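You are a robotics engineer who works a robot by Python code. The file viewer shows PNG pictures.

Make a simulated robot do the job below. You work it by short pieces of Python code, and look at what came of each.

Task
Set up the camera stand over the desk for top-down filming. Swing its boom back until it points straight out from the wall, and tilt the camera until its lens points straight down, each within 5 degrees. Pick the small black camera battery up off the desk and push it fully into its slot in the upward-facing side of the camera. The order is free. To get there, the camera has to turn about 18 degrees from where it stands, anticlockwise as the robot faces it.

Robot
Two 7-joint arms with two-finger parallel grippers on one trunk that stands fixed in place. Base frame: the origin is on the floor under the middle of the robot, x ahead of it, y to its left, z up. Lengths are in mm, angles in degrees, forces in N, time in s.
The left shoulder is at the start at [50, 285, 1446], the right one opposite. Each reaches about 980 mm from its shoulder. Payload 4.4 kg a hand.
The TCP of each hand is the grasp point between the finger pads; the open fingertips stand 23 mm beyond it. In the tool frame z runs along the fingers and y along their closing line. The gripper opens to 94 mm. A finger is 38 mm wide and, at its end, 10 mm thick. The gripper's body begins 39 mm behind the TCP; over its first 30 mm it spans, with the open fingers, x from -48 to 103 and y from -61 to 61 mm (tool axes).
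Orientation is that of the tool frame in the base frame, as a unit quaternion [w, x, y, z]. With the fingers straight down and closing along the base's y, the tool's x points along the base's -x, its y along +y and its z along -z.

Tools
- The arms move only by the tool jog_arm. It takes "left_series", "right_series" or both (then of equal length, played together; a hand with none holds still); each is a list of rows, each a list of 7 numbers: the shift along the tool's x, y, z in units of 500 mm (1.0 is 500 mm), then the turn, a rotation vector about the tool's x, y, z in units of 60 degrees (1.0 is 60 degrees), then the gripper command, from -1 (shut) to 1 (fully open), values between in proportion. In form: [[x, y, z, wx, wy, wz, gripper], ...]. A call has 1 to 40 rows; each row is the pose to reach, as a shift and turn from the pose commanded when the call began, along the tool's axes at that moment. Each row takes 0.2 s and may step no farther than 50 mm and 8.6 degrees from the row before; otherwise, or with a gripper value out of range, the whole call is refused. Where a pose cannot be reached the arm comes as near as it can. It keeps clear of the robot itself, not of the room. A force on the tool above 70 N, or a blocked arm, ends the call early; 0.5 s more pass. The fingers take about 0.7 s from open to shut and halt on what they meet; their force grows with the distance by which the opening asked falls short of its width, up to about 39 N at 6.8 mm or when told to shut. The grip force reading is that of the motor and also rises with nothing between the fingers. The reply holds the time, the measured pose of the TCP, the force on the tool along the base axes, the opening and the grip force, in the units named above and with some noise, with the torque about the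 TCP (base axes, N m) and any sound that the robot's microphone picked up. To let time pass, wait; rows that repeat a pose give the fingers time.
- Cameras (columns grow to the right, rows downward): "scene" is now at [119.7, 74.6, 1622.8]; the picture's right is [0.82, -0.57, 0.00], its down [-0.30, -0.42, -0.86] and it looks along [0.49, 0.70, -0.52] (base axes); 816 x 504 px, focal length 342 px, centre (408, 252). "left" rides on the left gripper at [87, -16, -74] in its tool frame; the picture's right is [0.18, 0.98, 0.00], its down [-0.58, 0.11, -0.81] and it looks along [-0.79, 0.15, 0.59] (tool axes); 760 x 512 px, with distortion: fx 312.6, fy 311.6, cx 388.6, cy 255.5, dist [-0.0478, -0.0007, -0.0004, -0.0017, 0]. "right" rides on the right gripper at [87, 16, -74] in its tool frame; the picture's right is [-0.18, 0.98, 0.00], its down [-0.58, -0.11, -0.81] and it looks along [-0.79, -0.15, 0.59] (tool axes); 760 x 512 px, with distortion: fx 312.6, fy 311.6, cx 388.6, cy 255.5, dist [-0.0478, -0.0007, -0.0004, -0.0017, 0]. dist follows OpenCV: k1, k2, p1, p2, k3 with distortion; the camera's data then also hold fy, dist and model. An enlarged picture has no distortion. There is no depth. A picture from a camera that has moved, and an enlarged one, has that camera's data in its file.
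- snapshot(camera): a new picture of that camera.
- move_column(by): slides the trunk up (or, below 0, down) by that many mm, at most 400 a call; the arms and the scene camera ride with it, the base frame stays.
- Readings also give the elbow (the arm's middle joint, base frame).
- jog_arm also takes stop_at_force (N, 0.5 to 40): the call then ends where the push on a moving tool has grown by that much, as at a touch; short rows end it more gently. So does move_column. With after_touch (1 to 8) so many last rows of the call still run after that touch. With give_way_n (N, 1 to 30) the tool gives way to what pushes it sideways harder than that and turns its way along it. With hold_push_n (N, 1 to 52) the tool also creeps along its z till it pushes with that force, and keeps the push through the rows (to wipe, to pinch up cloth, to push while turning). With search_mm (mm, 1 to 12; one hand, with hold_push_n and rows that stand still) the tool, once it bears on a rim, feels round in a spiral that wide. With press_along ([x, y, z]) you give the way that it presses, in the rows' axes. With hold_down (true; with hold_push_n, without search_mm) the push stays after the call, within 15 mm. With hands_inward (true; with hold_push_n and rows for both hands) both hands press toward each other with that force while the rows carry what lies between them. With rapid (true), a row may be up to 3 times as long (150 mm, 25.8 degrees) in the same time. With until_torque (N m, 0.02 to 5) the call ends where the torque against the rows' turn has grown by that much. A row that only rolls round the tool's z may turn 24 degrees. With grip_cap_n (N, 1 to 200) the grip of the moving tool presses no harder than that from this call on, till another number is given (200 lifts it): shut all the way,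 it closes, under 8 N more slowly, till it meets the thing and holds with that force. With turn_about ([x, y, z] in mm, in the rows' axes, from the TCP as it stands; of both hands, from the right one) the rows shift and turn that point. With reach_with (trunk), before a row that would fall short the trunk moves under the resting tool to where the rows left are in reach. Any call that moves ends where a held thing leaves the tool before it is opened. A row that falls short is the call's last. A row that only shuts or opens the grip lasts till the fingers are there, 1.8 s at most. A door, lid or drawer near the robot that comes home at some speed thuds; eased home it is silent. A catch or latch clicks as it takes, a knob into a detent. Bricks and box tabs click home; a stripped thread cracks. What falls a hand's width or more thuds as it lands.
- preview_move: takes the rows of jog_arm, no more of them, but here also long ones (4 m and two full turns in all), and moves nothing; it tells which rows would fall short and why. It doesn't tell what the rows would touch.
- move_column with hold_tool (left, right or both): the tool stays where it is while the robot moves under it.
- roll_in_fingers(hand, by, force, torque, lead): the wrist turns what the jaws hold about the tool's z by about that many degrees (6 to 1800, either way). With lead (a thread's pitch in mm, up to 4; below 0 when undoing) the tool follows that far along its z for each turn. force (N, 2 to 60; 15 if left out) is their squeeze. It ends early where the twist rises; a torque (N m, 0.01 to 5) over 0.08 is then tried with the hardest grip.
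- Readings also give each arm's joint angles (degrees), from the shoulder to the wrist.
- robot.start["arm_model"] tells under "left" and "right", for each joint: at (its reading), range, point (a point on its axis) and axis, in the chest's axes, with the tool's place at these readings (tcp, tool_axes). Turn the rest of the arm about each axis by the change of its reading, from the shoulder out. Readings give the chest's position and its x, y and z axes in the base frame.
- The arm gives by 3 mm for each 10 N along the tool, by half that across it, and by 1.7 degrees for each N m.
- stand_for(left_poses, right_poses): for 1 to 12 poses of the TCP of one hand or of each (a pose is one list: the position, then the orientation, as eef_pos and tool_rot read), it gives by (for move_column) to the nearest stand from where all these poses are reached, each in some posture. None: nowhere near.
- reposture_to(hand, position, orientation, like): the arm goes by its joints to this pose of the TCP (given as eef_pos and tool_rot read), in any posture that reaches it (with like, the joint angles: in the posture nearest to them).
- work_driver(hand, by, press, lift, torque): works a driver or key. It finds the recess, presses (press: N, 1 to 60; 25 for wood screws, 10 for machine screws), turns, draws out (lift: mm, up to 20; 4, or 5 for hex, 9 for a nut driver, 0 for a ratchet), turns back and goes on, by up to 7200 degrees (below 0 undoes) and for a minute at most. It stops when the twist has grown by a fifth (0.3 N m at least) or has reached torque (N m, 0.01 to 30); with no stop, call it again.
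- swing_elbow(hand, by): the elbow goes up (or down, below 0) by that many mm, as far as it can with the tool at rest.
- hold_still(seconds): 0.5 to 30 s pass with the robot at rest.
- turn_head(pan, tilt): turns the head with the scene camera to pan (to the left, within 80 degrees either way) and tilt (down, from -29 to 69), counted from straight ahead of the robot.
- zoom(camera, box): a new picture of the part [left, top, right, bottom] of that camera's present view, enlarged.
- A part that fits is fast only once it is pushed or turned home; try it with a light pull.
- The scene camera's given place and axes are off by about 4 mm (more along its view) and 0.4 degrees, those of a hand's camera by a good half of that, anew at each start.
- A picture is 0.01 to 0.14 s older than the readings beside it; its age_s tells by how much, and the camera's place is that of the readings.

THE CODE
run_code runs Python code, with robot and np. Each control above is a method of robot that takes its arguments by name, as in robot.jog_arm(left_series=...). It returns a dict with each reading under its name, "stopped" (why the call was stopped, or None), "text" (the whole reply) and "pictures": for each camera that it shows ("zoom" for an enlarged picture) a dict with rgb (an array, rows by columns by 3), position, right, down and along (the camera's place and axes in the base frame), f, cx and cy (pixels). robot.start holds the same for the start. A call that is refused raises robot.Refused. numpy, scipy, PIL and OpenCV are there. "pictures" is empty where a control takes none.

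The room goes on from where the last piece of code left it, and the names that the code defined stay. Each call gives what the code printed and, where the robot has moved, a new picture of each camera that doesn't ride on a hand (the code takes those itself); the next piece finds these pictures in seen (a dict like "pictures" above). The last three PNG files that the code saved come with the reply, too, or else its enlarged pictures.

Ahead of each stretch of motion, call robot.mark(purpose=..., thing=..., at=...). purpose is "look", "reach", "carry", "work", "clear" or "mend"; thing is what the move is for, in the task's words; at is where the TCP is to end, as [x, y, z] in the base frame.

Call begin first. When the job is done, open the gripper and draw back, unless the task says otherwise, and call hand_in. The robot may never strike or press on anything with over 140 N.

Request:
begin()

```text
The code runs in /workdir/runs/start0.
time_s: 0.0
left_eef_pos: [246.2, 354.8, 1791.9]
left_tool_rot: [0.0, 0.0, 1.0, -0.001]
left_wrist_force: [-0.5, -0.3, 1.0]
left_torque: [0.02, 0.0, -0.02]
left_finger_gap: 93.9
left_gripper_force: 0.0
left_joint angles: [21.5, 142.5, 27.0, 101.5, -22.0, 115.2, -148.3]
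left_elbow: [-56.4, 536.0, 1766.7]
right_eef_pos: [430.7, 26.0, 1688.6]
right_tool_rot: [0.001, 0.0, 1.0, 0.0]
right_wrist_force: [-0.4, 0.0, -0.5]
right_torque: [-0.02, 0.03, 0.01]
right_finger_gap: 94.0
right_gripper_force: 0.0
right_joint angles: [128.1, 10.7, -78.4, 83.8, -52.6, 109.5, -96.2]
right_elbow: [376.4, -343.0, 1705.4]
trunk travel left (down, up): [-525.0, 38.0]
chest position: [-0.1, 0.4, 1446.3]
chest axes: [[1.0, 0.0004, 0.0], [-0.0004, 1.0, 0.0], [0.0, 0.0, 1.0]]
head pan, tilt: [54.9, 31.2]
at 0 s; pictures: scene
```

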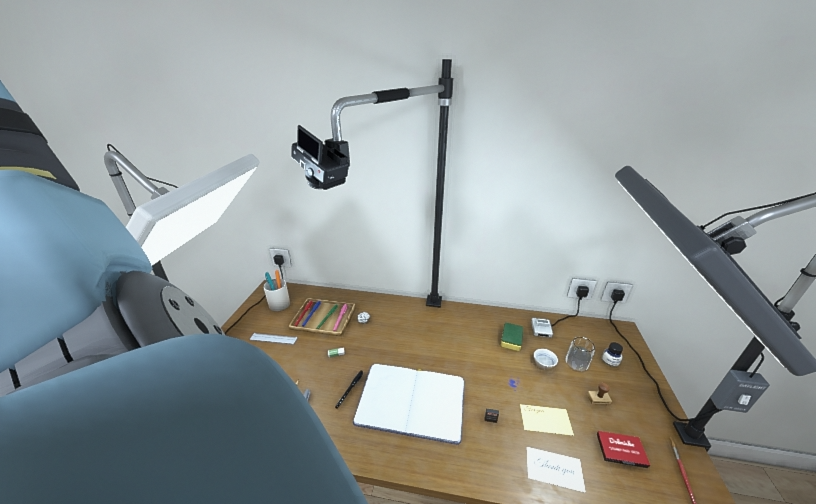

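```python
import pprint
s=robot.start
print({k:v for k,v in s.items() if k not in('pictures','text','arm_model')})
pprint.pprint(s['arm_model'])
for k,p in s['pictures'].items():
    print(k,{a:b for a,b in p.items() if a!='rgb'})
from PIL import Image
def save(p,name):
    Image.fromarray(np.asarray(p['rgb']).astype('uint8')).save(name)
z=robot.zoom(camera='scene',box=[270,110,390,200]); save(z['pictures']['zoom'],'z1.png')
print({a:b for a,b in z['pictures']['zoom'].items() if a!='rgb'}, z['pictures']['zoom']['rgb'].shape)
l=robot.snapshot(camera='left'); save(l['pictures']['left'],'l.png')
r=robot.snapshot(camera='right'); save(r['pictures']['right'],'r.png')
```

```text
{'stopped': None, 'time_s': 0.0, 'left_eef_pos': [246.2, 354.8, 1791.9], 'left_tool_rot': [0.0, 0.0, 1.0, -0.001], 'left_wrist_force': [-0.5, -0.3, 1.0], 'left_torque': [0.02, 0.0, -0.02], 'left_finger_gap': 93.9, 'left_gripper_force': 0.0, 'left_joint angles': [21.5, 142.5, 27.0, 101.5, -22.0, 115.2, -148.3], 'left_elbow': [-56.4, 536.0, 1766.7], 'right_eef_pos': [430.7, 26.0, 1688.6], 'right_tool_rot': [0.001, 0.0, 1.0, 0.0], 'right_wrist_force': [-0.4, 0.0, -0.5], 'right_torque': [-0.02, 0.03, 0.01], 'right_finger_gap': 94.0, 'right_gripper_force': 0.0, 'right_joint angles': [128.1, 10.7, -78.4, 83.8, -52.6, 109.5, -96.2], 'right_elbow': [376.4, -343.0, 1705.4], 'trunk travel left (down, up)': [-525.0, 38.0], 'chest position': [-0.1, 0.4, 1446.3], 'chest axes': [[1.0, 0.0004, 0.0], [-0.0004, 1.0, 0.0], [0.0, 0.0, 1.0]], 'head pan, tilt': [54.9, 31.2]}
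{'left': {'at': [21.5, 142.45, 27.03, 101.51, -21.96, 115.16, -148.34],
          'axis': [[0.0, -1.0, 0.0],
                   [0.9304, 0.0, 0.3665],
                   [0.2906, -0.6094, -0.7377],
                   [0.6219, 0.7062, -0.3385],
                   [-0.7706, 0.4747, -0.4252],
                   [0.5245, 0.8514, 0.0],
                   [-0.0001, 0.0, 1.0]],
          'point': [[50.0, 209.4, 0.0],
                    [50.0, 285.0, 0.0],
                    [13.4, 361.8, 92.9],
                    [-57.5, 533.7, 321.5],
                    [38.3, 483.5, 392.7],
                    [247.9, 354.4, 508.4],
                    [247.9, 354.4, 453.4]],
          'range': [[-66.0, 170.0],
                    [-23.0, 147.0],
                    [-147.0, 147.0],
                    [2.0, 144.0],
                    [-164.0, 164.0],
                    [-115.0, 115.0],
                    [-172.0, 172.0]],
          'slides': [False, False, False, False, False, False, False],
          'tcp': [247.9, 354.4, 346.4],
          'tool_axes': [[-1.0, -0.0004, -0.0001],
                        [-0.0004, 1.0, 0.0],
                        [0.0001, 0.0, -1.0]]},
 'right': {'at': [128.06, 10.73, -78.37, 83.79, -52.57, 109.49, -96.24],
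           'axis': [[0.0, -1.0, 0.0],
                    [0.6164, 0.0, -0.7874],
                    [0.7736, -0.1861, 0.6057],
                    [-0.6333, -0.198, 0.7481],
                    [0.1029, 0.9366, 0.335],
                    [-0.994, 0.1092, -0.0002],
                    [0.0004, 0.0014, -1.0]],
           'point': [[50.0, -209.4, 0.0],
                     [50.0, -285.0, 0.0],
                     [147.5, -308.5, 76.3],
                     [375.3, -343.9, 259.8],
                     [403.8, -229.8, 314.1],
                     [431.8, 24.9, 405.2],
                     [431.8, 25.0, 350.2]],
           'range': [[-66.0, 170.0],
                     [-23.0, 147.0],
                     [-147.0, 147.0],
                     [2.0, 144.0],
                     [-164.0, 164.0],
                     [-115.0, 115.0],
                     [-172.0, 172.0]],
           'slides': [False, False, False, False, False, False, False],
           'tcp': [431.9, 25.2, 243.2],
           'tool_axes': [[-1.0, 0.0005, -0.0004],
                         [0.0005, 1.0, 0.0014],
                         [0.0004, 0.0014, -1.0]]}}
scene {'position': array([ 119.7,   74.6, 1622.8]), 'right': array([ 0.8185, -0.5745,  0.    ]), 'down': array([-0.2974, -0.4237, -0.8555]), 'along': array([ 0.4915,  0.7002, -0.5177]), 'f': 342.3, 'cx': 408.0, 'cy': 252.0, 'age_s': 0.036}
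right {'position': array([ 345.3,   41.8, 1761.3]), 'right': array([0.183 , 0.9831, 0.0026]), 'down': array([ 0.5811, -0.1103,  0.8063]), 'along': array([ 0.793 , -0.1461, -0.5914]), 'f': 312.6, 'cx': 388.6, 'cy': 255.5, 'fy': 311.6, 'dist': array([-0.0478, -0.0007, -0.0004, -0.0017,  0.    ]), 'model': 'radial', 'age_s': 0.044}
left {'position': array([ 161.5,  338.7, 1866.7]), 'right': array([-1.851e-01,  9.828e-01, -4.000e-04]), 'down': array([0.5805, 0.1097, 0.8067]), 'along': array([ 0.7928,  0.149 , -0.5909]), 'f': 312.6, 'cx': 388.6, 'cy': 255.5, 'fy': 311.6, 'dist': array([-0.0478, -0.0007, -0.0004, -0.0017,  0.    ]), 'model': 'radial', 'age_s': 0.051}
{'position': array([ 119.7,   74.6, 1622.8]), 'right': array([ 0.8185, -0.5745,  0.    ]), 'down': array([-0.2974, -0.4237, -0.8555]), 'along': array([ 0.4915,  0.7002, -0.5177]), 'f': 1916.8, 'cx': 844.8, 'cy': 795.2, 'age_s': 0.036} (504, 816, 3)
at 0 s; pictures: z1.png, l.png, r.png
```

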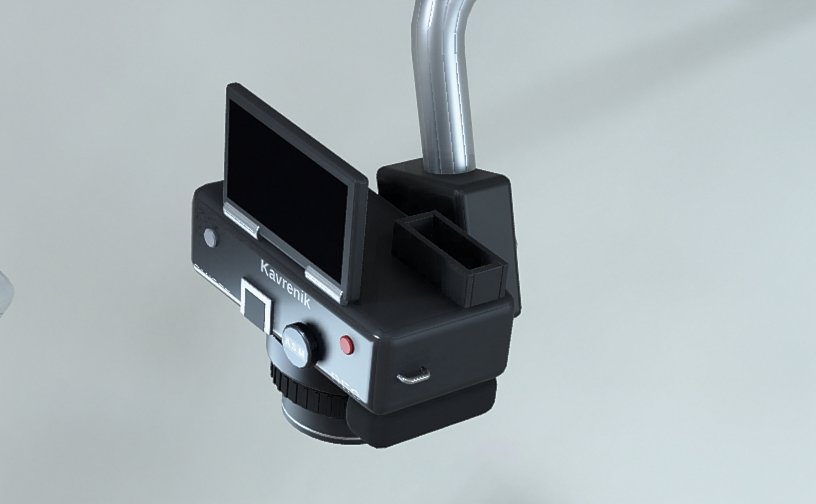

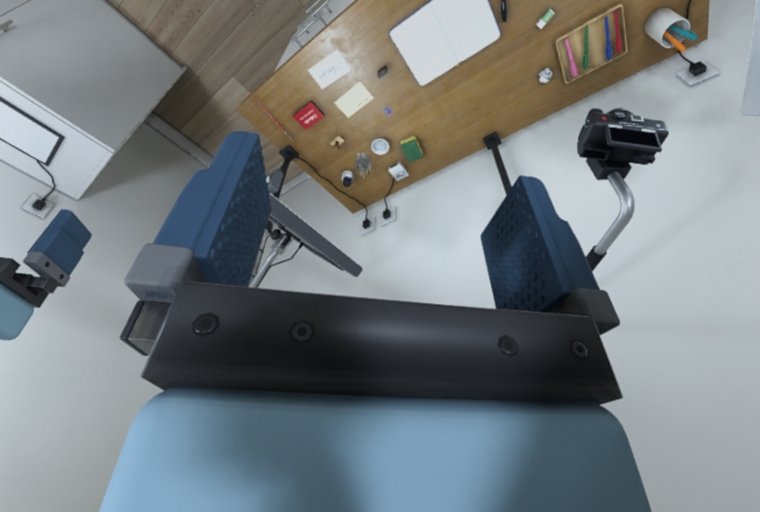

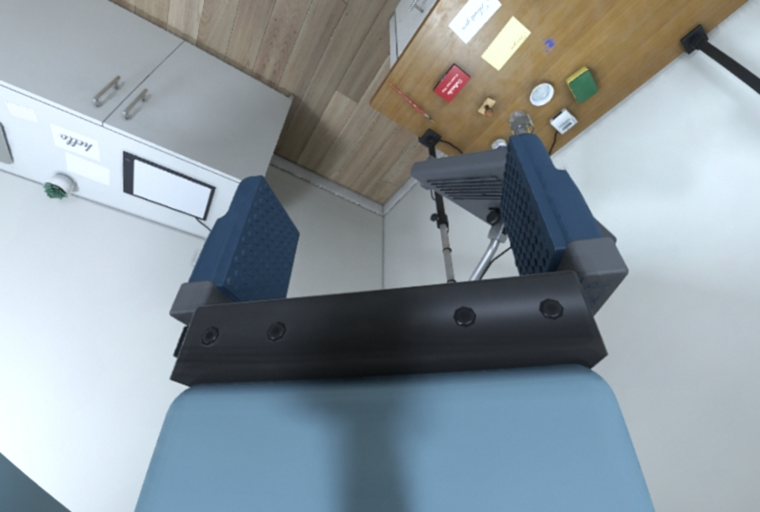

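```python
import cv2
from scipy.spatial.transform import Rotation as Rot
P={}
def zoom(cam,box,name):
    p=robot.zoom(camera=cam,box=box)['pictures']['zoom']; P[name]=p; save(p,name+'.png'); return p
def snap(cam,name):
    p=robot.snapshot(camera=cam)['pictures'][cam]; P[name]=p; save(p,name+'.png'); return p
def ray(p,u,v):
    if isinstance(p,str): p=P[p]
    fx=p['f']; fy=p.get('fy',fx)
    if 'dist' in p and p['dist'] is not None:
        K=np.array([[fx,0,p['cx']],[0,fy,p['cy']],[0,0,1.]])
        x,y=cv2.undistortPoints(np.array([[[u,v]]],float),K,np.array(p['dist'],float))[0,0]
    else: x=(u-p['cx'])/fx; y=(v-p['cy'])/fy
    d=x*np.array(p['right'])+y*np.array(p['down'])+np.array(p['along'])
    return np.array(p['position'],float), d/np.linalg.norm(d)
def tri(*obs):
    A=np.zeros((3,3));b=np.zeros(3);rs=[]
    for o in obs:
        c,d=ray(*o); M=np.eye(3)-np.outer(d,d); A+=M;b+=M@c; rs.append((c,M))
    X=np.linalg.solve(A,b)
    return X.round(1),[round(float(np.linalg.norm(M@(X-c))),1) for c,M in rs]
def onz(p,u,v,z):
    c,d=ray(p,u,v); return c+d*(z-c[2])/d[2]
def proj(p,X):
    if isinstance(p,str): p=P[p]
    d=np.array(X,float)-p['position']; x=d@p['right']/(d@p['along']); y=d@p['down']/(d@p['along'])
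    if 'dist' in p and p['dist'] is not None:
        k1,k2,p1,p2,k3=p['dist']; r2=x*x+y*y; s_=1+k1*r2+k2*r2*r2
        x,y=x*s_+2*p1*x*y+p2*(r2+2*x*x), y*s_+p1*(r2+2*y*y)+2*p2*x*y
    return np.array([p['f']*x+p['cx'], p.get('fy',p['f'])*y+p['cy']])
P['z1']=z['pictures']['zoom'];P['l0']=l['pictures']['left'];P['r0']=r['pictures']['right'];P['s0']=s['pictures']['scene']
zoom('left',[560,90,690,210],'lz1')
zoom('scene',[320,45,470,150],'z2')
zoom('scene',[455,385,530,440],'z3')
print({a:b for a,b in P['lz1'].items() if a!='rgb'}, P['lz1']['rgb'].shape)
```

```text
{'position': array([ 161.5,  338.7, 1866.7]), 'right': array([-1.851e-01,  9.828e-01, -4.000e-04]), 'down': array([0.5805, 0.1097, 0.8067]), 'along': array([ 0.7928,  0.149 , -0.5909]), 'f': 1207.6, 'cx': -586.5, 'cy': 690.4, 'age_s': 0.051} (511, 760, 3)
at 0 s; pictures: lz1.png, z2.png, z3.png
```

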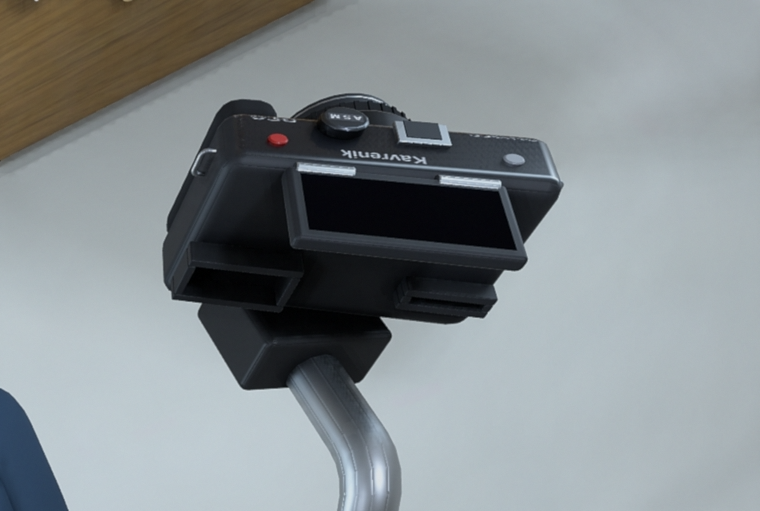

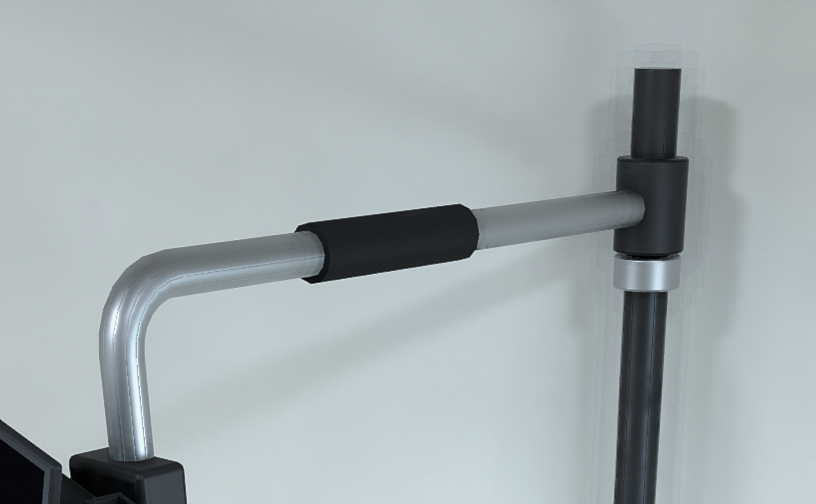

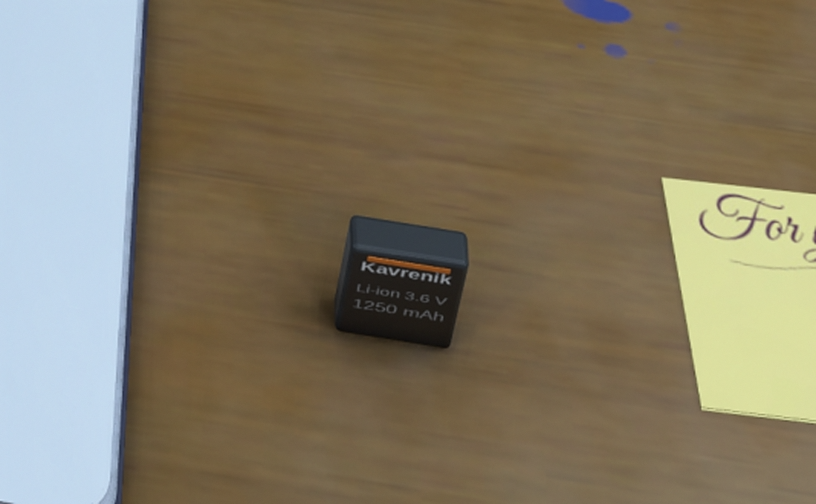

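```python
print('red',tri(('z1',347,345),('lz1',278,140)))
print('gray',tri(('z1',210,238),('lz1',513,159)))
print('dial',tri(('z1',296,346),('lz1',343,119)))
print('deskBR',tri(('s0',635,322),('l0',353,213)))
print('pole base',tri(('s0',434,300),('l0',491,141)))
print('batt',tri(('s0',492,415),('l0',382,71)))
zoom('left',[350,45,415,95],'lz2')
zoom('left',[460,110,530,200],'lz3')
zoom('left',[560,170,680,300],'lz4')
```

```text
red (array([ 354.9,  723.7, 1406. ]), [3.2, 3.2])
gray (array([ 334.7,  796.4, 1431.2]), [3.4, 3.4])
dial (array([ 344.1,  746. , 1401.8]), [3.1, 3.1])
deskBR (array([1337.8,  370.1,  750.6]), [5.9, 5.9])
pole base (array([797.8, 871.1, 772.9]), [3.9, 3.9])
batt (array([614.6, 399.7, 784.7]), [3.9, 3.9])
at 0 s; pictures: lz2.png, lz3.png, lz4.png
```

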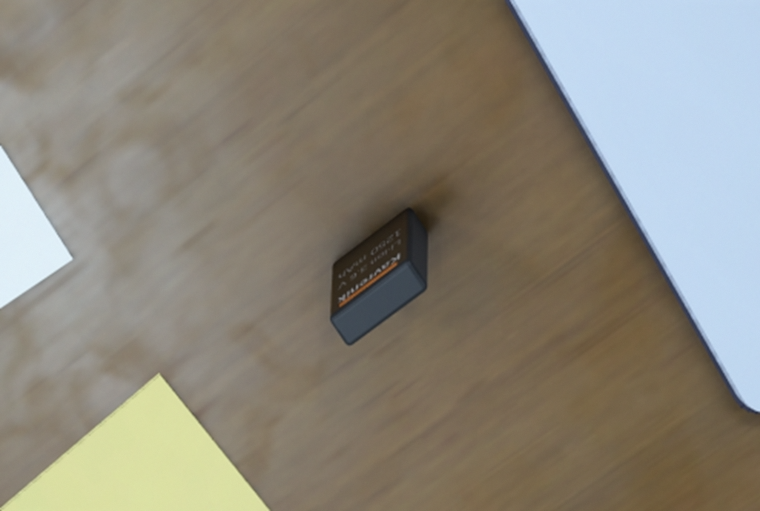

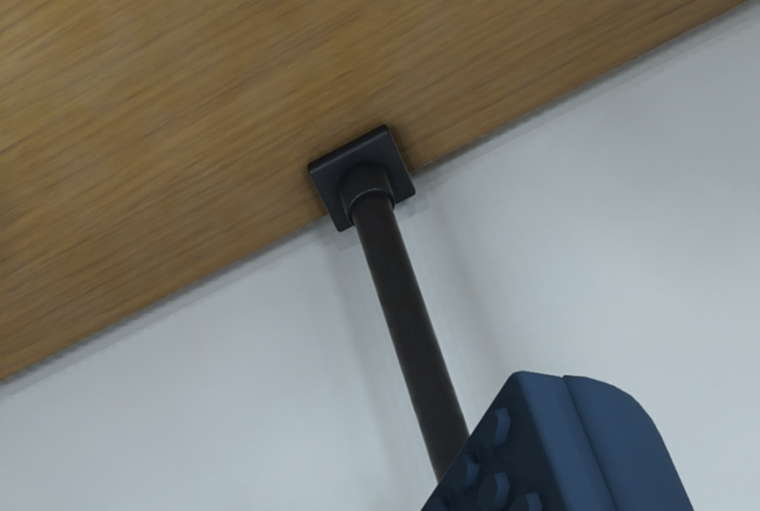

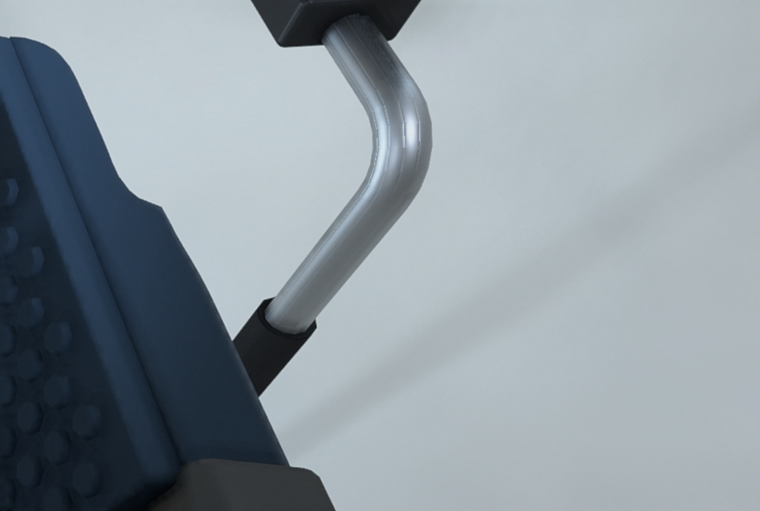

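```python
def enh(name,g=0.5,out=None):
    a=np.asarray(P[name]['rgb']).astype(float)/255
    Image.fromarray((255*a**g).astype('uint8')).save((out or name)+'.png')
zoom('scene',[305,132,365,172],'z4');enh('z4',0.5)
zoom('left',[572,125,642,180],'lz5');enh('lz5',0.5)
zoom('left',[572,100,672,175],'lz6');enh('lz6',0.55)
```

```text
at 0 s; pictures: z4.png, lz5.png, lz6.png
```

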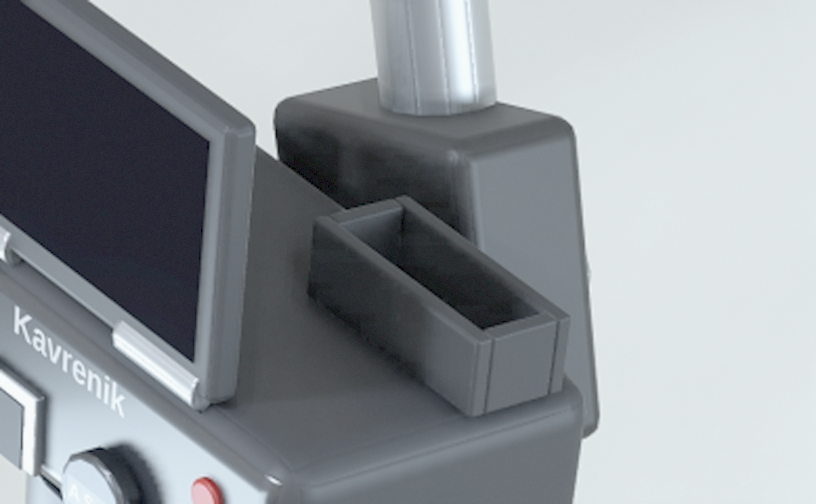

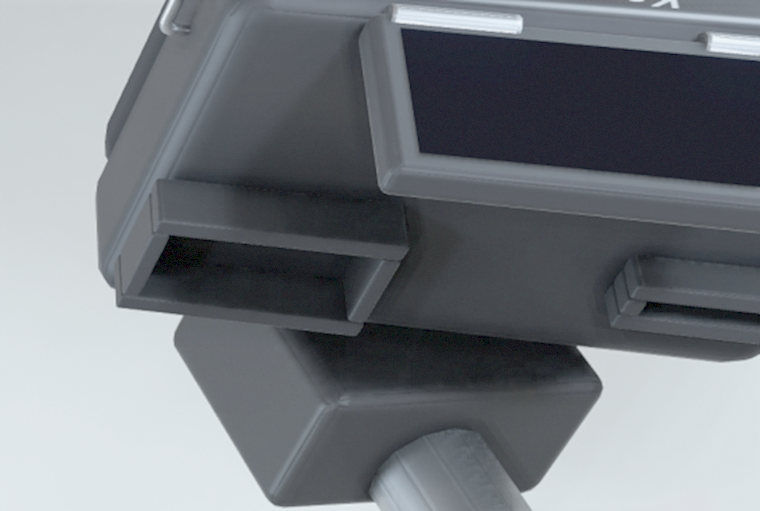

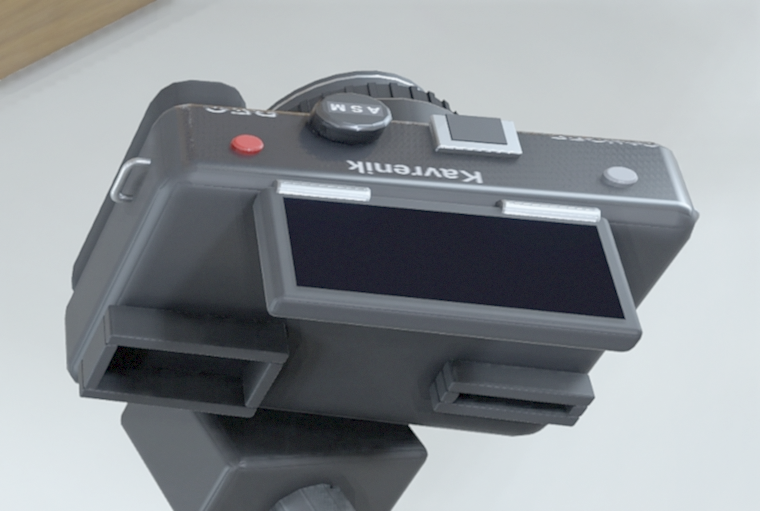

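```python
zoom('scene',[475,392,640,497],'z5')
zoom('left',[285,40,400,130],'lz7')
zoom('right',[425,0,565,105],'rz1')
```

```text
at 0 s; pictures: z5.png, lz7.png, rz1.png
```

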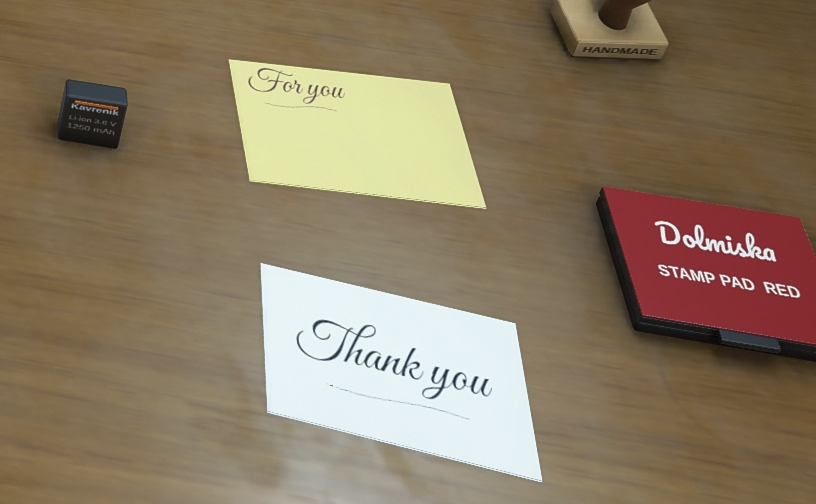

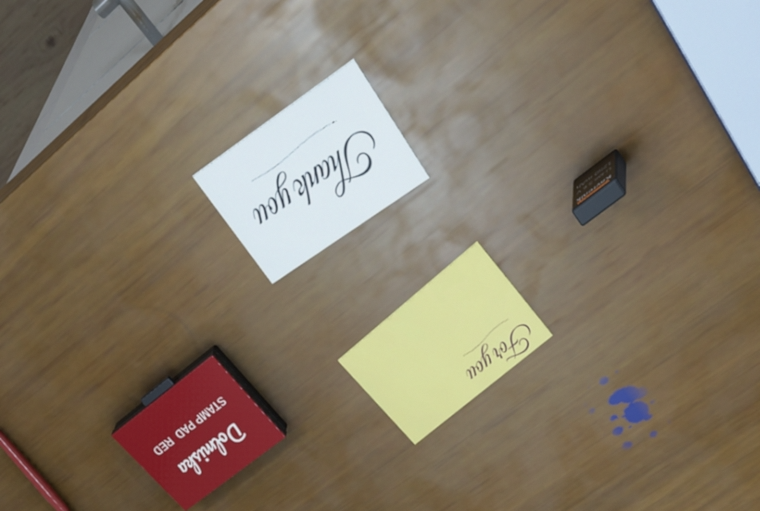

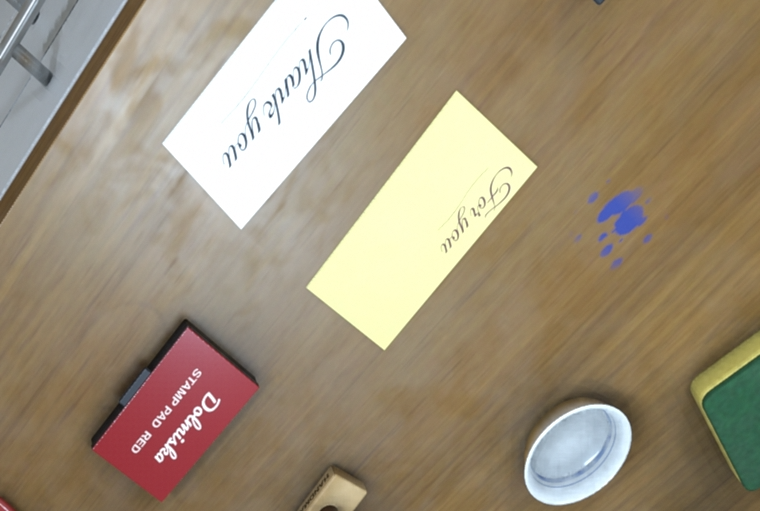

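```python
zoom('scene',[410,280,470,320],'z6');enh('z6',0.6)
zoom('right',[665,10,735,65],'rz2');enh('rz2',0.6)
zoom('scene',[555,268,665,340],'z7')
```

```text
at 0 s; pictures: z6.png, rz2.png, z7.png
```

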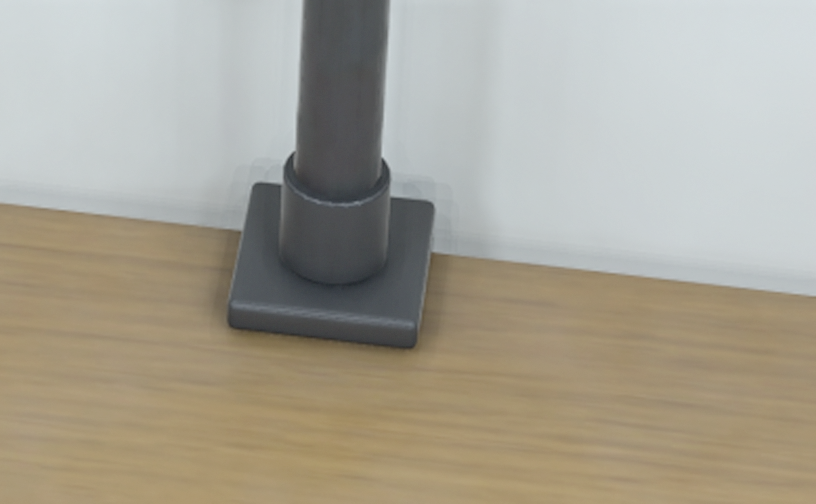

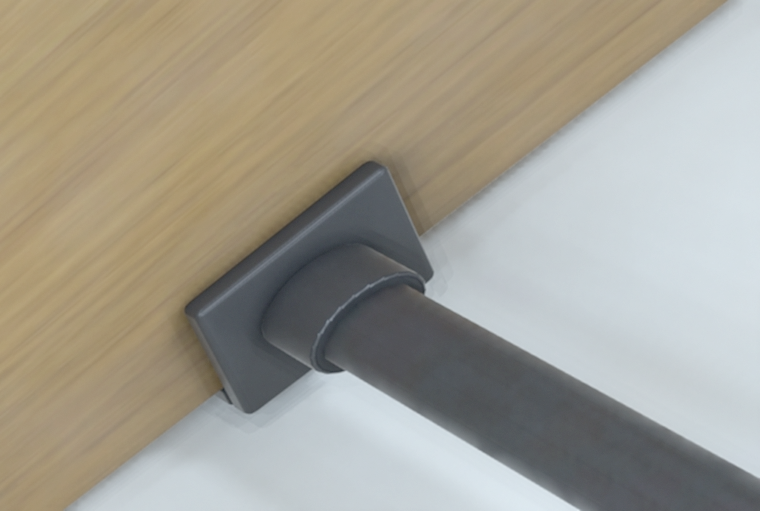

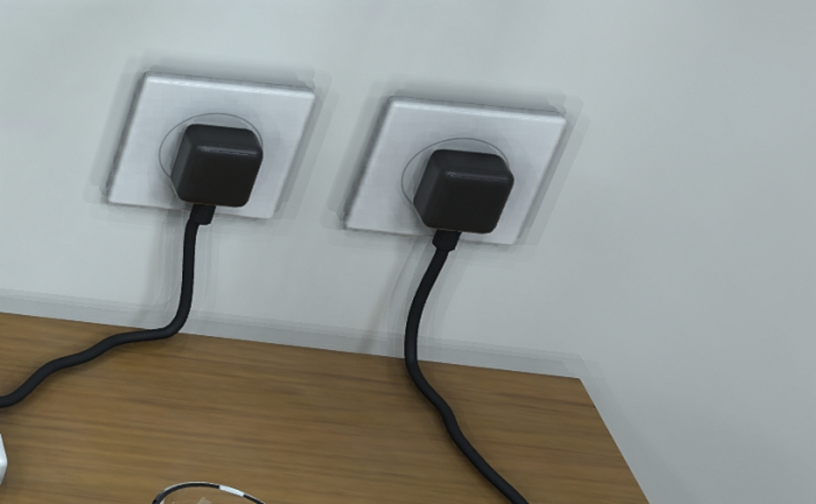

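```python
zoom('left',[330,170,420,240],'lz8')
zoom('left',[640,0,740,95],'lz9')
zoom('scene',[240,238,340,315],'z8')
```

```text
at 0 s; pictures: lz8.png, lz9.png, z8.png
```

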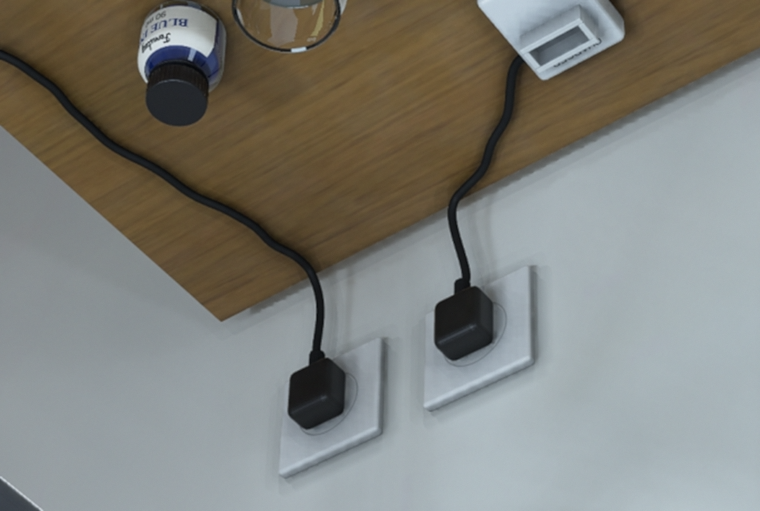

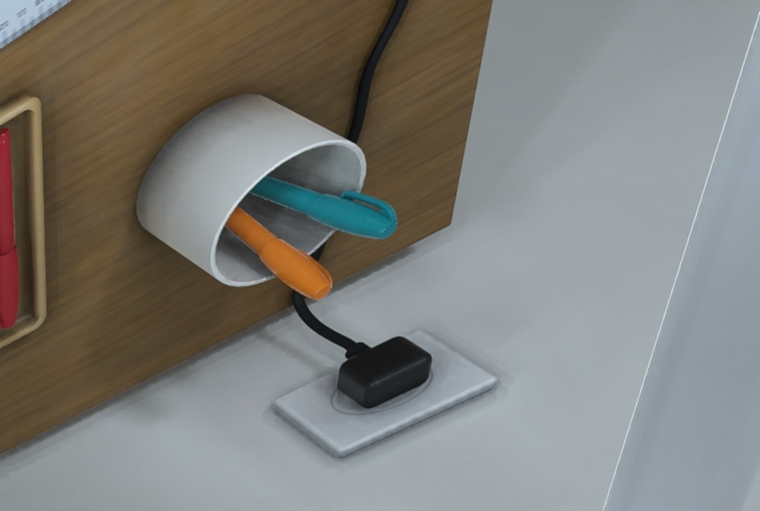

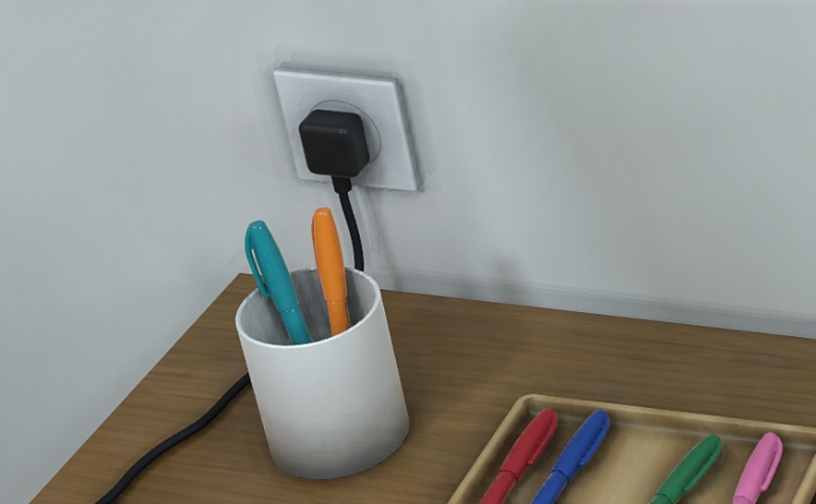

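```python
from scipy.optimize import least_squares
def camof(n): return 'left' if n[0]=='l' else 'right' if n[0]=='r' else 'scene'
CAL={'scene':np.zeros(6),'left':np.zeros(6),'right':np.zeros(6)}
def cp(n,cal=None):
    cal=cal or CAL
    p=dict(P[n]); e=cal[camof(n)]
    R=np.array([p['right'],p['down'],p['along']],float).T
    U,_,Vt=np.linalg.svd(R); R=U@Vt
    p['position']=np.array(p['position'],float)+R@e[:3]
    R=R@Rot.from_rotvec(np.radians(e[3:])).as_matrix()
    p['right'],p['down'],p['along']=R.T
    return p
def T(*obs): return tri(*[(cp(o[0]),o[1],o[2]) for o in obs])
OB={
'y1':[('z5',229,59.5),('lz7',552.5,336),('rz1',537,167)],
'y2':[('z5',450,84),('lz7',415,444.5),('rz1',385,350)],
'y3':[('z5',486,208),('lz7',338,359.5),('rz1',306,288)],
'y4':[('z5',250,181),('lz7',477,241),('rz1',457,91)],
'w1':[('z5',261,263),('lz7',429,177.5),('rz1',406.5,38)],
'w2':[('z5',516,323),('lz7',272,283.5),('rz1',241,229)],
'w3':[('z5',542,481),('lz7',192.5,175.5),('rz1',162.5,144.5)],
'w4':[('z5',268,412),('lz7',354,59)],
'BR':[('z7',580,378),('lz8',221,321)],
'BL':[('z8',240,273),('lz9',451,224)],
'red':[('z1',347,345),('lz1',278,140)],
'gray':[('z1',210,238),('lz1',513,159)],
'Ai':[('z4',339,224),('lz5',383,260)],
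'Bi':[('z4',403,206),('lz5',349,318)],
'Ci':[('z4',540,314),('lz5',138,295)],
'Di':[('z4',483,330),('lz5',169,236)],
'scrTR':[('z4',210,141),('lz5',419,152)],
'scrBR':[('z4',194,361),('lz5',401,29)],
'footFL':[('z6',231,303),('lz3',385,129),('rz2',382,166)],
'footFR':[('z6',416,323),('lz3',310,168),('rz2',193,314)],
}
flat=['y1','y2','y3','y4','w1','w2','w3','w4','BR','BL']
def BA(OB,flat,extra=None):
    names=list(OB); X0=np.array([T(*OB[n])[0] for n in names])
    def res(x):
        cal={'scene':x[:6],'left':x[6:12],'right':x[12:18]}; X=x[19:].reshape(-1,3); r=[]
        r+=list(x[:6]/[3,3,4,.3,.3,.3]);r+=list(x[6:12]/[1.8,1.8,2.3,.18,.18,.18]);r+=list(x[12:18]/[1.8,1.8,2.3,.18,.18,.18])
        cps={}
        for n,Xi in zip(names,X):
            for o in OB[n]:
                if o[0] not in cps: cps[o[0]]=cp(o[0],cal)
                r+=list((proj(cps[o[0]],Xi)-o[1:])/(2.5 if n.startswith('foot') else 1.5))
            if n in flat: r.append((Xi[2]-x[18]-(0 if n[0]=='B' else 0.7))/0.5)
        if extra: r+=extra(dict(zip(names,X)))
        return np.array(r)
    o=least_squares(res,np.r_[CAL['scene'],CAL['left'],CAL['right'],750,X0.ravel()])
    x=o.x; CAL.update({'scene':x[:6],'left':x[6:12],'right':x[12:18]})
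    print('cost',o.cost,len(o.fun),'deskz',x[18]); print({k:v.round(2) for k,v in CAL.items()})
    return dict(zip(names,x[19:].reshape(-1,3))),x[18]
np.set_printoptions(suppress=True,precision=3,linewidth=150)
PT,deskz=BA(OB,flat)
for n in PT: print(n,PT[n].round(1),T(*OB[n])[1])
d=PT['BR']-PT['BL']; print('wall dir',np.degrees(np.arctan2(d[1],d[0])),np.linalg.norm(d))
```

```text
cost 12.406558391180303 126 deskz 740.9329291094748
{'scene': array([ 0.74, -0.27, -2.02, -0.21, -0.32, -0.09]), 'left': array([ 1.04, -0.93,  2.76, -0.05, -0.09,  0.09]), 'right': array([-0.88,  0.87, -2.07,  0.01,  0.15,  0.1 ])}
y1 [729.2 391.2 741.6] [0.3, 0.6, 0.3]
y2 [822.9 306.7 741.6] [0.5, 0.4, 0.5]
y3 [772.4 250.6 741.6] [0.2, 0.2, 0.2]
y4 [678.5 334.8 741.6] [0.3, 0.1, 0.3]
w1 [646.4 301.5 741.7] [0.1, 0.0, 0.1]
w2 [729.4 206.2 741.7] [0.1, 0.1, 0.1]
w3 [672.6 156.8 741.6] [0.2, 0.4, 0.4]
w4 [589.7 251.8 741.6] [0.2, 0.2]
BR [1348.2  374.   740.9] [0.1, 0.1]
BL [ 294.4 1431.9  740.9] [0.0, 0.0]
red [ 354.1  724.9 1404.6] [0.1, 0.1]
gray [ 333.8  797.3 1429.8] [0.0, 0.0]
Ai [ 390.7  747.  1437.7] [0.0, 0.0]
Bi [ 403.1  750.  1438. ] [0.3, 0.3]
Ci [ 411.5  717.2 1426.7] [0.5, 0.5]
Di [ 399.4  714.  1426.7] [0.0, 0.0]
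scrTR [ 358.3  713.7 1462.1] [0.1, 0.1]
scrBR [ 355.3  725.3 1426.4] [0.1, 0.1]
footFL [764.5 882.6 756.1] [0.1, 0.1, 0.1]
footFR [806.4 843.7 754. ] [1.4, 1.5, 0.9]
wall dir -45.1101350486074 1493.2180220443486
at 0 s; pictures: none, as the robot has not moved
```

```python
def linedist(n,u,v,a,d):
    c,r=ray(cp(n),u,v); nn=np.cross(r,d); nn/=np.linalg.norm(nn); return (a-c)@nn
pole_obs=[('z2',657,90),('z2',646,275),('z2',637,490),('z6',346,10),('z6',339,160),('lz3',378,230),('lz3',440,425),('rz2',400,350),('rz2',620,475)]
o=least_squares(lambda x:[linedist(*q,np.array([x[0],x[1],0]),np.array([0,0,1.])) for q in pole_obs],[800,880]); pole=o.x; print('pole',pole,o.fun)
boom_obs=[('z2',190,270.5),('z2',290,256),('z2',490,227),('z2',610,210.5),('lz4',293,311),('lz4',370,213)]
def bl(x): return np.array([*pole,x[1]]),np.array([np.cos(np.radians(x[0])),np.sin(np.radians(x[0])),0])
o=least_squares(lambda x:[linedist(*q,*bl(x)) for q in boom_obs],[195,1550]); print('boom',o.x,o.fun); baz,bz=o.x
a,dd=bl(o.x)
def along_line(n,u,v,a,d):
    c,r=ray(cp(n),u,v); M=np.array([d,-r]).T; t=np.linalg.lstsq(M,c-a,rcond=None)[0]; return t[0], np.linalg.norm(a+t[0]*d-c-t[1]*r)
print('handle',along_line('z2',311,254,a,dd),along_line('z2',466,231,a,dd),along_line('lz4',290,317,a,dd))
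drop=[('z2',125,380),('z2',130,450),('z4',436,60),('lz4',362,50),('lz5',450,490)]
o=least_squares(lambda x:[linedist(*q,np.array([x[0],x[1],0]),np.array([0,0,1.])) for q in drop],[420,780]); print('drop',o.x,o.fun, np.linalg.norm(o.x-pole), np.degrees(np.arctan2(*(o.x-pole)[::-1]))%360)
# battery top corners
for nm,q in dict(FL=[('z3',348,251),('lz2',408,261)],FR=[('z3',466,266),('lz2',331,319)],BRr=[('z3',466,233),('lz2',349,344)],BLl=[('z3',352,216),('lz2',427,286)],botL=[('z3',336,329),('lz2',410,208)],botR=[('z3',450,347),('lz2',333,265)]).items(): print(nm,T(*q))
print('lampR tip',T(('s0',625,168),('l0',359,272)), T(('s0',625,168),('r0',414,168)))
print('drop dist',PT['red'],)
```

```text
pole [809.948 886.197] [-1.771 -0.781 -1.889  1.439  1.337  1.514 -0.551  0.557  0.173]
boom [ 194.742 1517.647] [-0.282 -0.215 -0.057  0.52  -0.289  0.336]
handle (np.float64(277.1043907712911), np.float64(0.2470763103736674)) (np.float64(163.7944579817719), np.float64(0.16546563407208134)) (np.float64(279.20787307672316), np.float64(0.9149954233494161))
drop [429.327 790.777] [-0.473  0.606 -0.141 -0.201  0.208] 392.40014962495115 194.07372262545053
FL (array([609.1, 413.4, 780.1]), [1.0, 1.0])
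FR (array([632.5, 390.6, 780.6]), [0.1, 0.1])
BRr (array([639.3, 397.6, 781.5]), [0.4, 0.4])
BLl (array([616.1, 420.5, 781.5]), [0.2, 0.2])
botL (array([609.3, 413.4, 741.2]), [0.1, 0.1])
botR (array([632.4, 390.2, 741.3]), [0.4, 0.4])
lampR tip (array([ 878.5,  388.9, 1402. ]), [3.4, 3.4]) (array([ 419.5,  107.9, 1582.8]), [89.3, 89.3])
drop dist [ 354.148  724.866 1404.586]
at 0 s; pictures: none, as the robot has not moved
```

```python
def BF(az):
    a=np.radians(az); return np.array([[np.cos(a),np.sin(a),0],[-np.sin(a),np.cos(a),0],[0,0,1.]]).T
PO=np.array([*pole,0.])
def toB(X,az=194.4): return (BF(az).T@(np.array(X)-PO)).round(1)
F={k:PT[k] for k in ['red','gray','Ai','Bi','Ci','Di','scrTR','scrBR']}
more=dict(scrTL=[('z1',230,99),('lz6',625,318)],
 Ao=[('z4',315,220),('lz5',406,249)],Bo=[('z4',407,195),('lz5',361,324)],Co=[('z4',570,318),('lz5',116,293)],Do=[('z4',478,340),('lz5',156,221)],
 Dbot=[('z4',471,415),('lz5',159,181)],
 blockFR=[('z4',464,153),('lz5',335,402)],blockFL=[('z4',277,103),('lz5',602,386)],blockBR=[('z4',572,124),('lz5',274,503)],
 bodyTopFR=[('z1',377,339),('lz6',178,178)],bodyTopFL=[('z1',194,190),('lz6',693,211)],bodyBotFR=[('z1',372,410),('lz6',186,108)],bodyBotFL=[('z1',193,262),('lz6',667,148)],
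 dial=[('z1',296,346),('lz6',352,110)], lug=[('z1',413,379),('lz6',121,178)],
 hingeR=[('z1',341,298),('lz6',277,188)],hingeL=[('z1',225,210),('lz6',600,215)])
for k,q in more.items():
    X,e=T(*q); F[k]=X; 
for k in F: print(k,toB(F[k]), T(*more[k])[1] if k in more else '')
zoom('scene',[285,120,365,195],'z9');enh('z9',0.55)
```

```text
red [ 481.6   42.9 1404.6] 
gray [ 483.3  -32.3 1429.8] 
Ai [ 440.7   30.6 1437.7] 
Bi [ 428.    30.7 1438. ] 
Ci [ 428.    64.6 1426.7] 
Di [ 440.4   64.7 1426.7] 
scrTR [ 480.3   54.7 1462.1] 
scrBR [ 480.4   42.8 1426.4] 
scrTL [ 480.9   -8.  1482.2] [0.2, 0.2]
Ao [ 443.5   28.2 1438.5] [0.1, 0.1]
Bo [ 426.5   28.9 1439. ] [1.0, 1.0]
Co [ 427.2   69.2 1426.4] [0.8, 0.8]
Do [ 444.2   68.5 1426.7] [0.3, 0.3]
Dbot [ 442.9   62.6 1413.1] [0.0, 0.0]
blockFR [ 412.3   27.9 1443.2] [0.4, 0.4]
blockFL [ 413.8  -20.  1444.3] [0.3, 0.3]
blockBR [ 388.5   28.  1443.6] [0.1, 0.1]
bodyTopFR [ 478.2   59.1 1409.8] [1.3, 1.3]
bodyTopFL [ 482.2  -40.8 1445.7] [0.7, 0.7]
bodyBotFR [ 477.8   46.9 1380.2] [0.4, 0.4]
bodyBotFL [ 481.2  -51.2 1416.9] [0.2, 0.2]
dial [ 486.7   18.6 1400.3] [0.1, 0.1]
lug [ 468.4   63.  1393.3] [0.8, 0.8]
hingeR [ 480.    41.5 1421.1] [0.2, 0.2]
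hingeL [ 480.1  -24.4 1440.8] [0.0, 0.0]
at 0 s; pictures: z9.png
```

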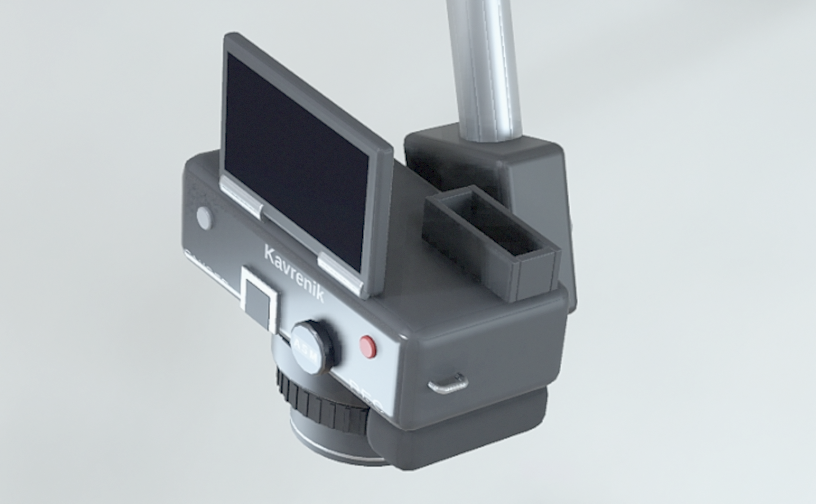

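```python
zoom('scene',[90,130,300,290],'z10')
zoom('left',[660,0,760,140],'lz10')
zoom('left',[0,190,150,350],'lz11')
```

```text
at 0 s; pictures: z10.png, lz10.png, lz11.png
```

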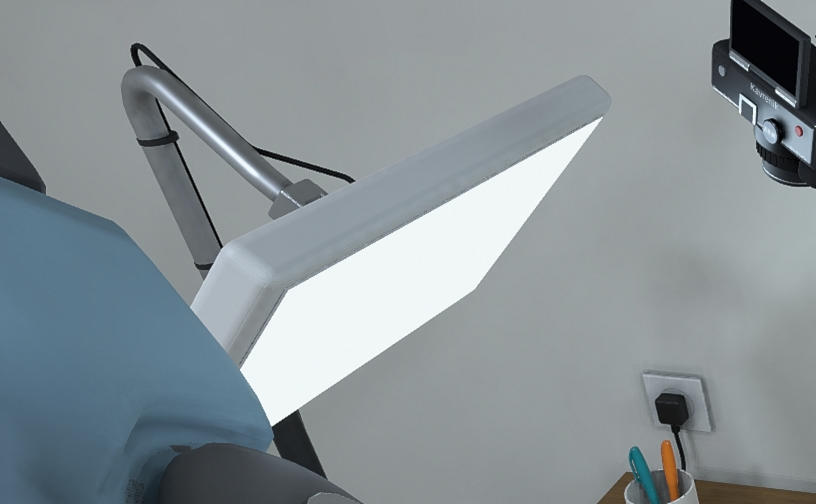

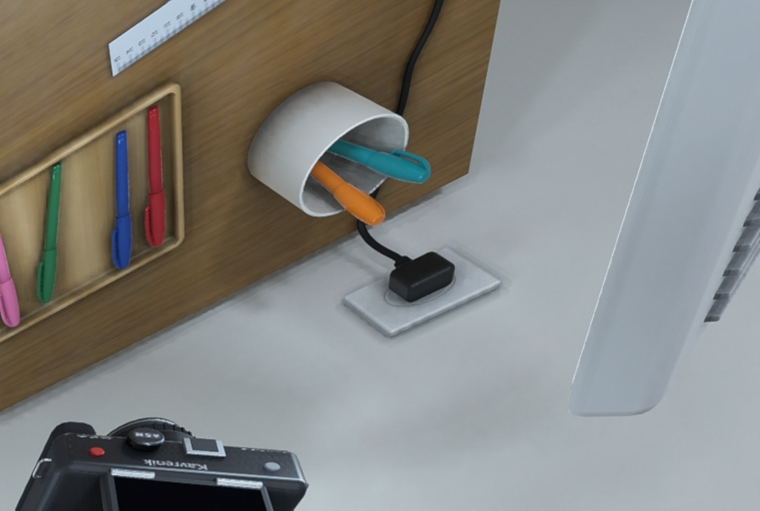

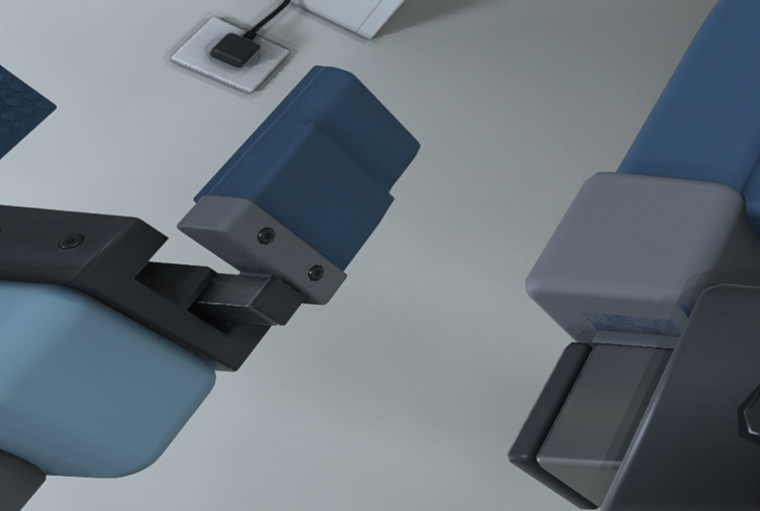

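```python
X,e=T(('z10',607,113),('lz10',572,412));print('lampL tip',X,e,toB(X))
def q2R(q): return Rot.from_quat([q[1],q[2],q[3],q[0]]).as_matrix()
def R2q(R):
    q=Rot.from_matrix(R).as_quat(); return [float(q[3]),float(q[0]),float(q[1]),float(q[2])]
Rl=q2R(s['left_tool_rot']); pl=np.array(s['left_eef_pos'])
def ray_tool(n,u,v,p,R):
    c,d=ray(cp(n),u,v); return R.T@(c-p),R.T@d
for nm,(u,v,y) in dict(a=(519,177,47),b=(481,235,47),c=(495,306,47),a2=(259,134,-47),b2=(271,200,-47),c2=(247,287,-47)).items():
    c,d=ray_tool('l0',u,v,pl,Rl); print(nm,(c+d*(y-c[1])/d[1]).round(1))
AM=s['arm_model']['left']
def fk(q,chest=np.array([0,0,1446.3])):
    R=np.eye(3);t=np.zeros(3);pts=[]
    for i in range(7):
        a=np.array(AM['axis'][i]);a=a/np.linalg.norm(a);p=np.array(AM['point'][i])
        pts.append(R@p+t+chest)
        Ri=Rot.from_rotvec(a*np.radians(q[i]-AM['at'][i])).as_matrix()
        t=R@(p-Ri@p)+t;R=R@Ri
    return R@np.array(AM['tcp'])+t+chest,R@np.array(AM['tool_axes']).T,np.array(pts)
def rows_to(poses,p0,R0):
    out=[]
    for p,R,g in poses:
        out.append([*(R0.T@(np.array(p)-p0)/500),*(np.degrees(Rot.from_matrix(R0.T@R).as_rotvec())/60),g])
    return [[float(a) for a in r_] for r_ in out]
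def Rdown(az,lean=0):
    a=np.radians(az); x=np.array([np.cos(a),np.sin(a),0]); z=np.array([0,0,-1.]); R=np.array([x,np.cross(z,x),z]).T
    return R@Rot.from_rotvec([0,-np.radians(lean),0]).as_matrix()   # lean>0: wrist moves toward tool +x
print(Rdown(0,20))
pv=robot.preview_move(left_series=rows_to([((450,360,1400),Rdown(250),0),((624,405,900),Rdown(315.5),0),((624,405,790),Rdown(315.5),0)],pl,Rl))
print(pv)
```

```text
lampL tip [ 302.5 1022.  1350.4] [2.8, 2.8] [ 457.7 -257.7 1350.4]
a [17.8 47.  19.2]
b [-16.7  47.   19.3]
c [-18.2  47.  -16.2]
a2 [ 16.1 -47.   23. ]
b2 [-17.2 -47.   24.9]
c2 [-20.6 -47.  -16. ]
[[ 0.94   0.    -0.342]
 [ 0.    -1.     0.   ]
 [-0.342  0.    -0.94 ]]
{'stopped': None, 'text': 'left hand would fall short: row 2, 3 (row 2: joint 1, 2 at its end (1 is at the shoulder); short by 182.0 mm and 22.0 degrees; another posture of the arm reaches the last pose; with reach_with the robot looks for a place from which the rows are in reach)', 'left hand would fall short': 'row 2, 3 (row 2: joint 1, 2 at its end (1 is at the shoulder); short by 182.0 mm and 22.0 degrees; another posture of the arm reaches the last pose; with reach_with the robot looks for a place from which the rows are in reach)', 'pictures': {}}
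at 0 s; pictures: scene
```

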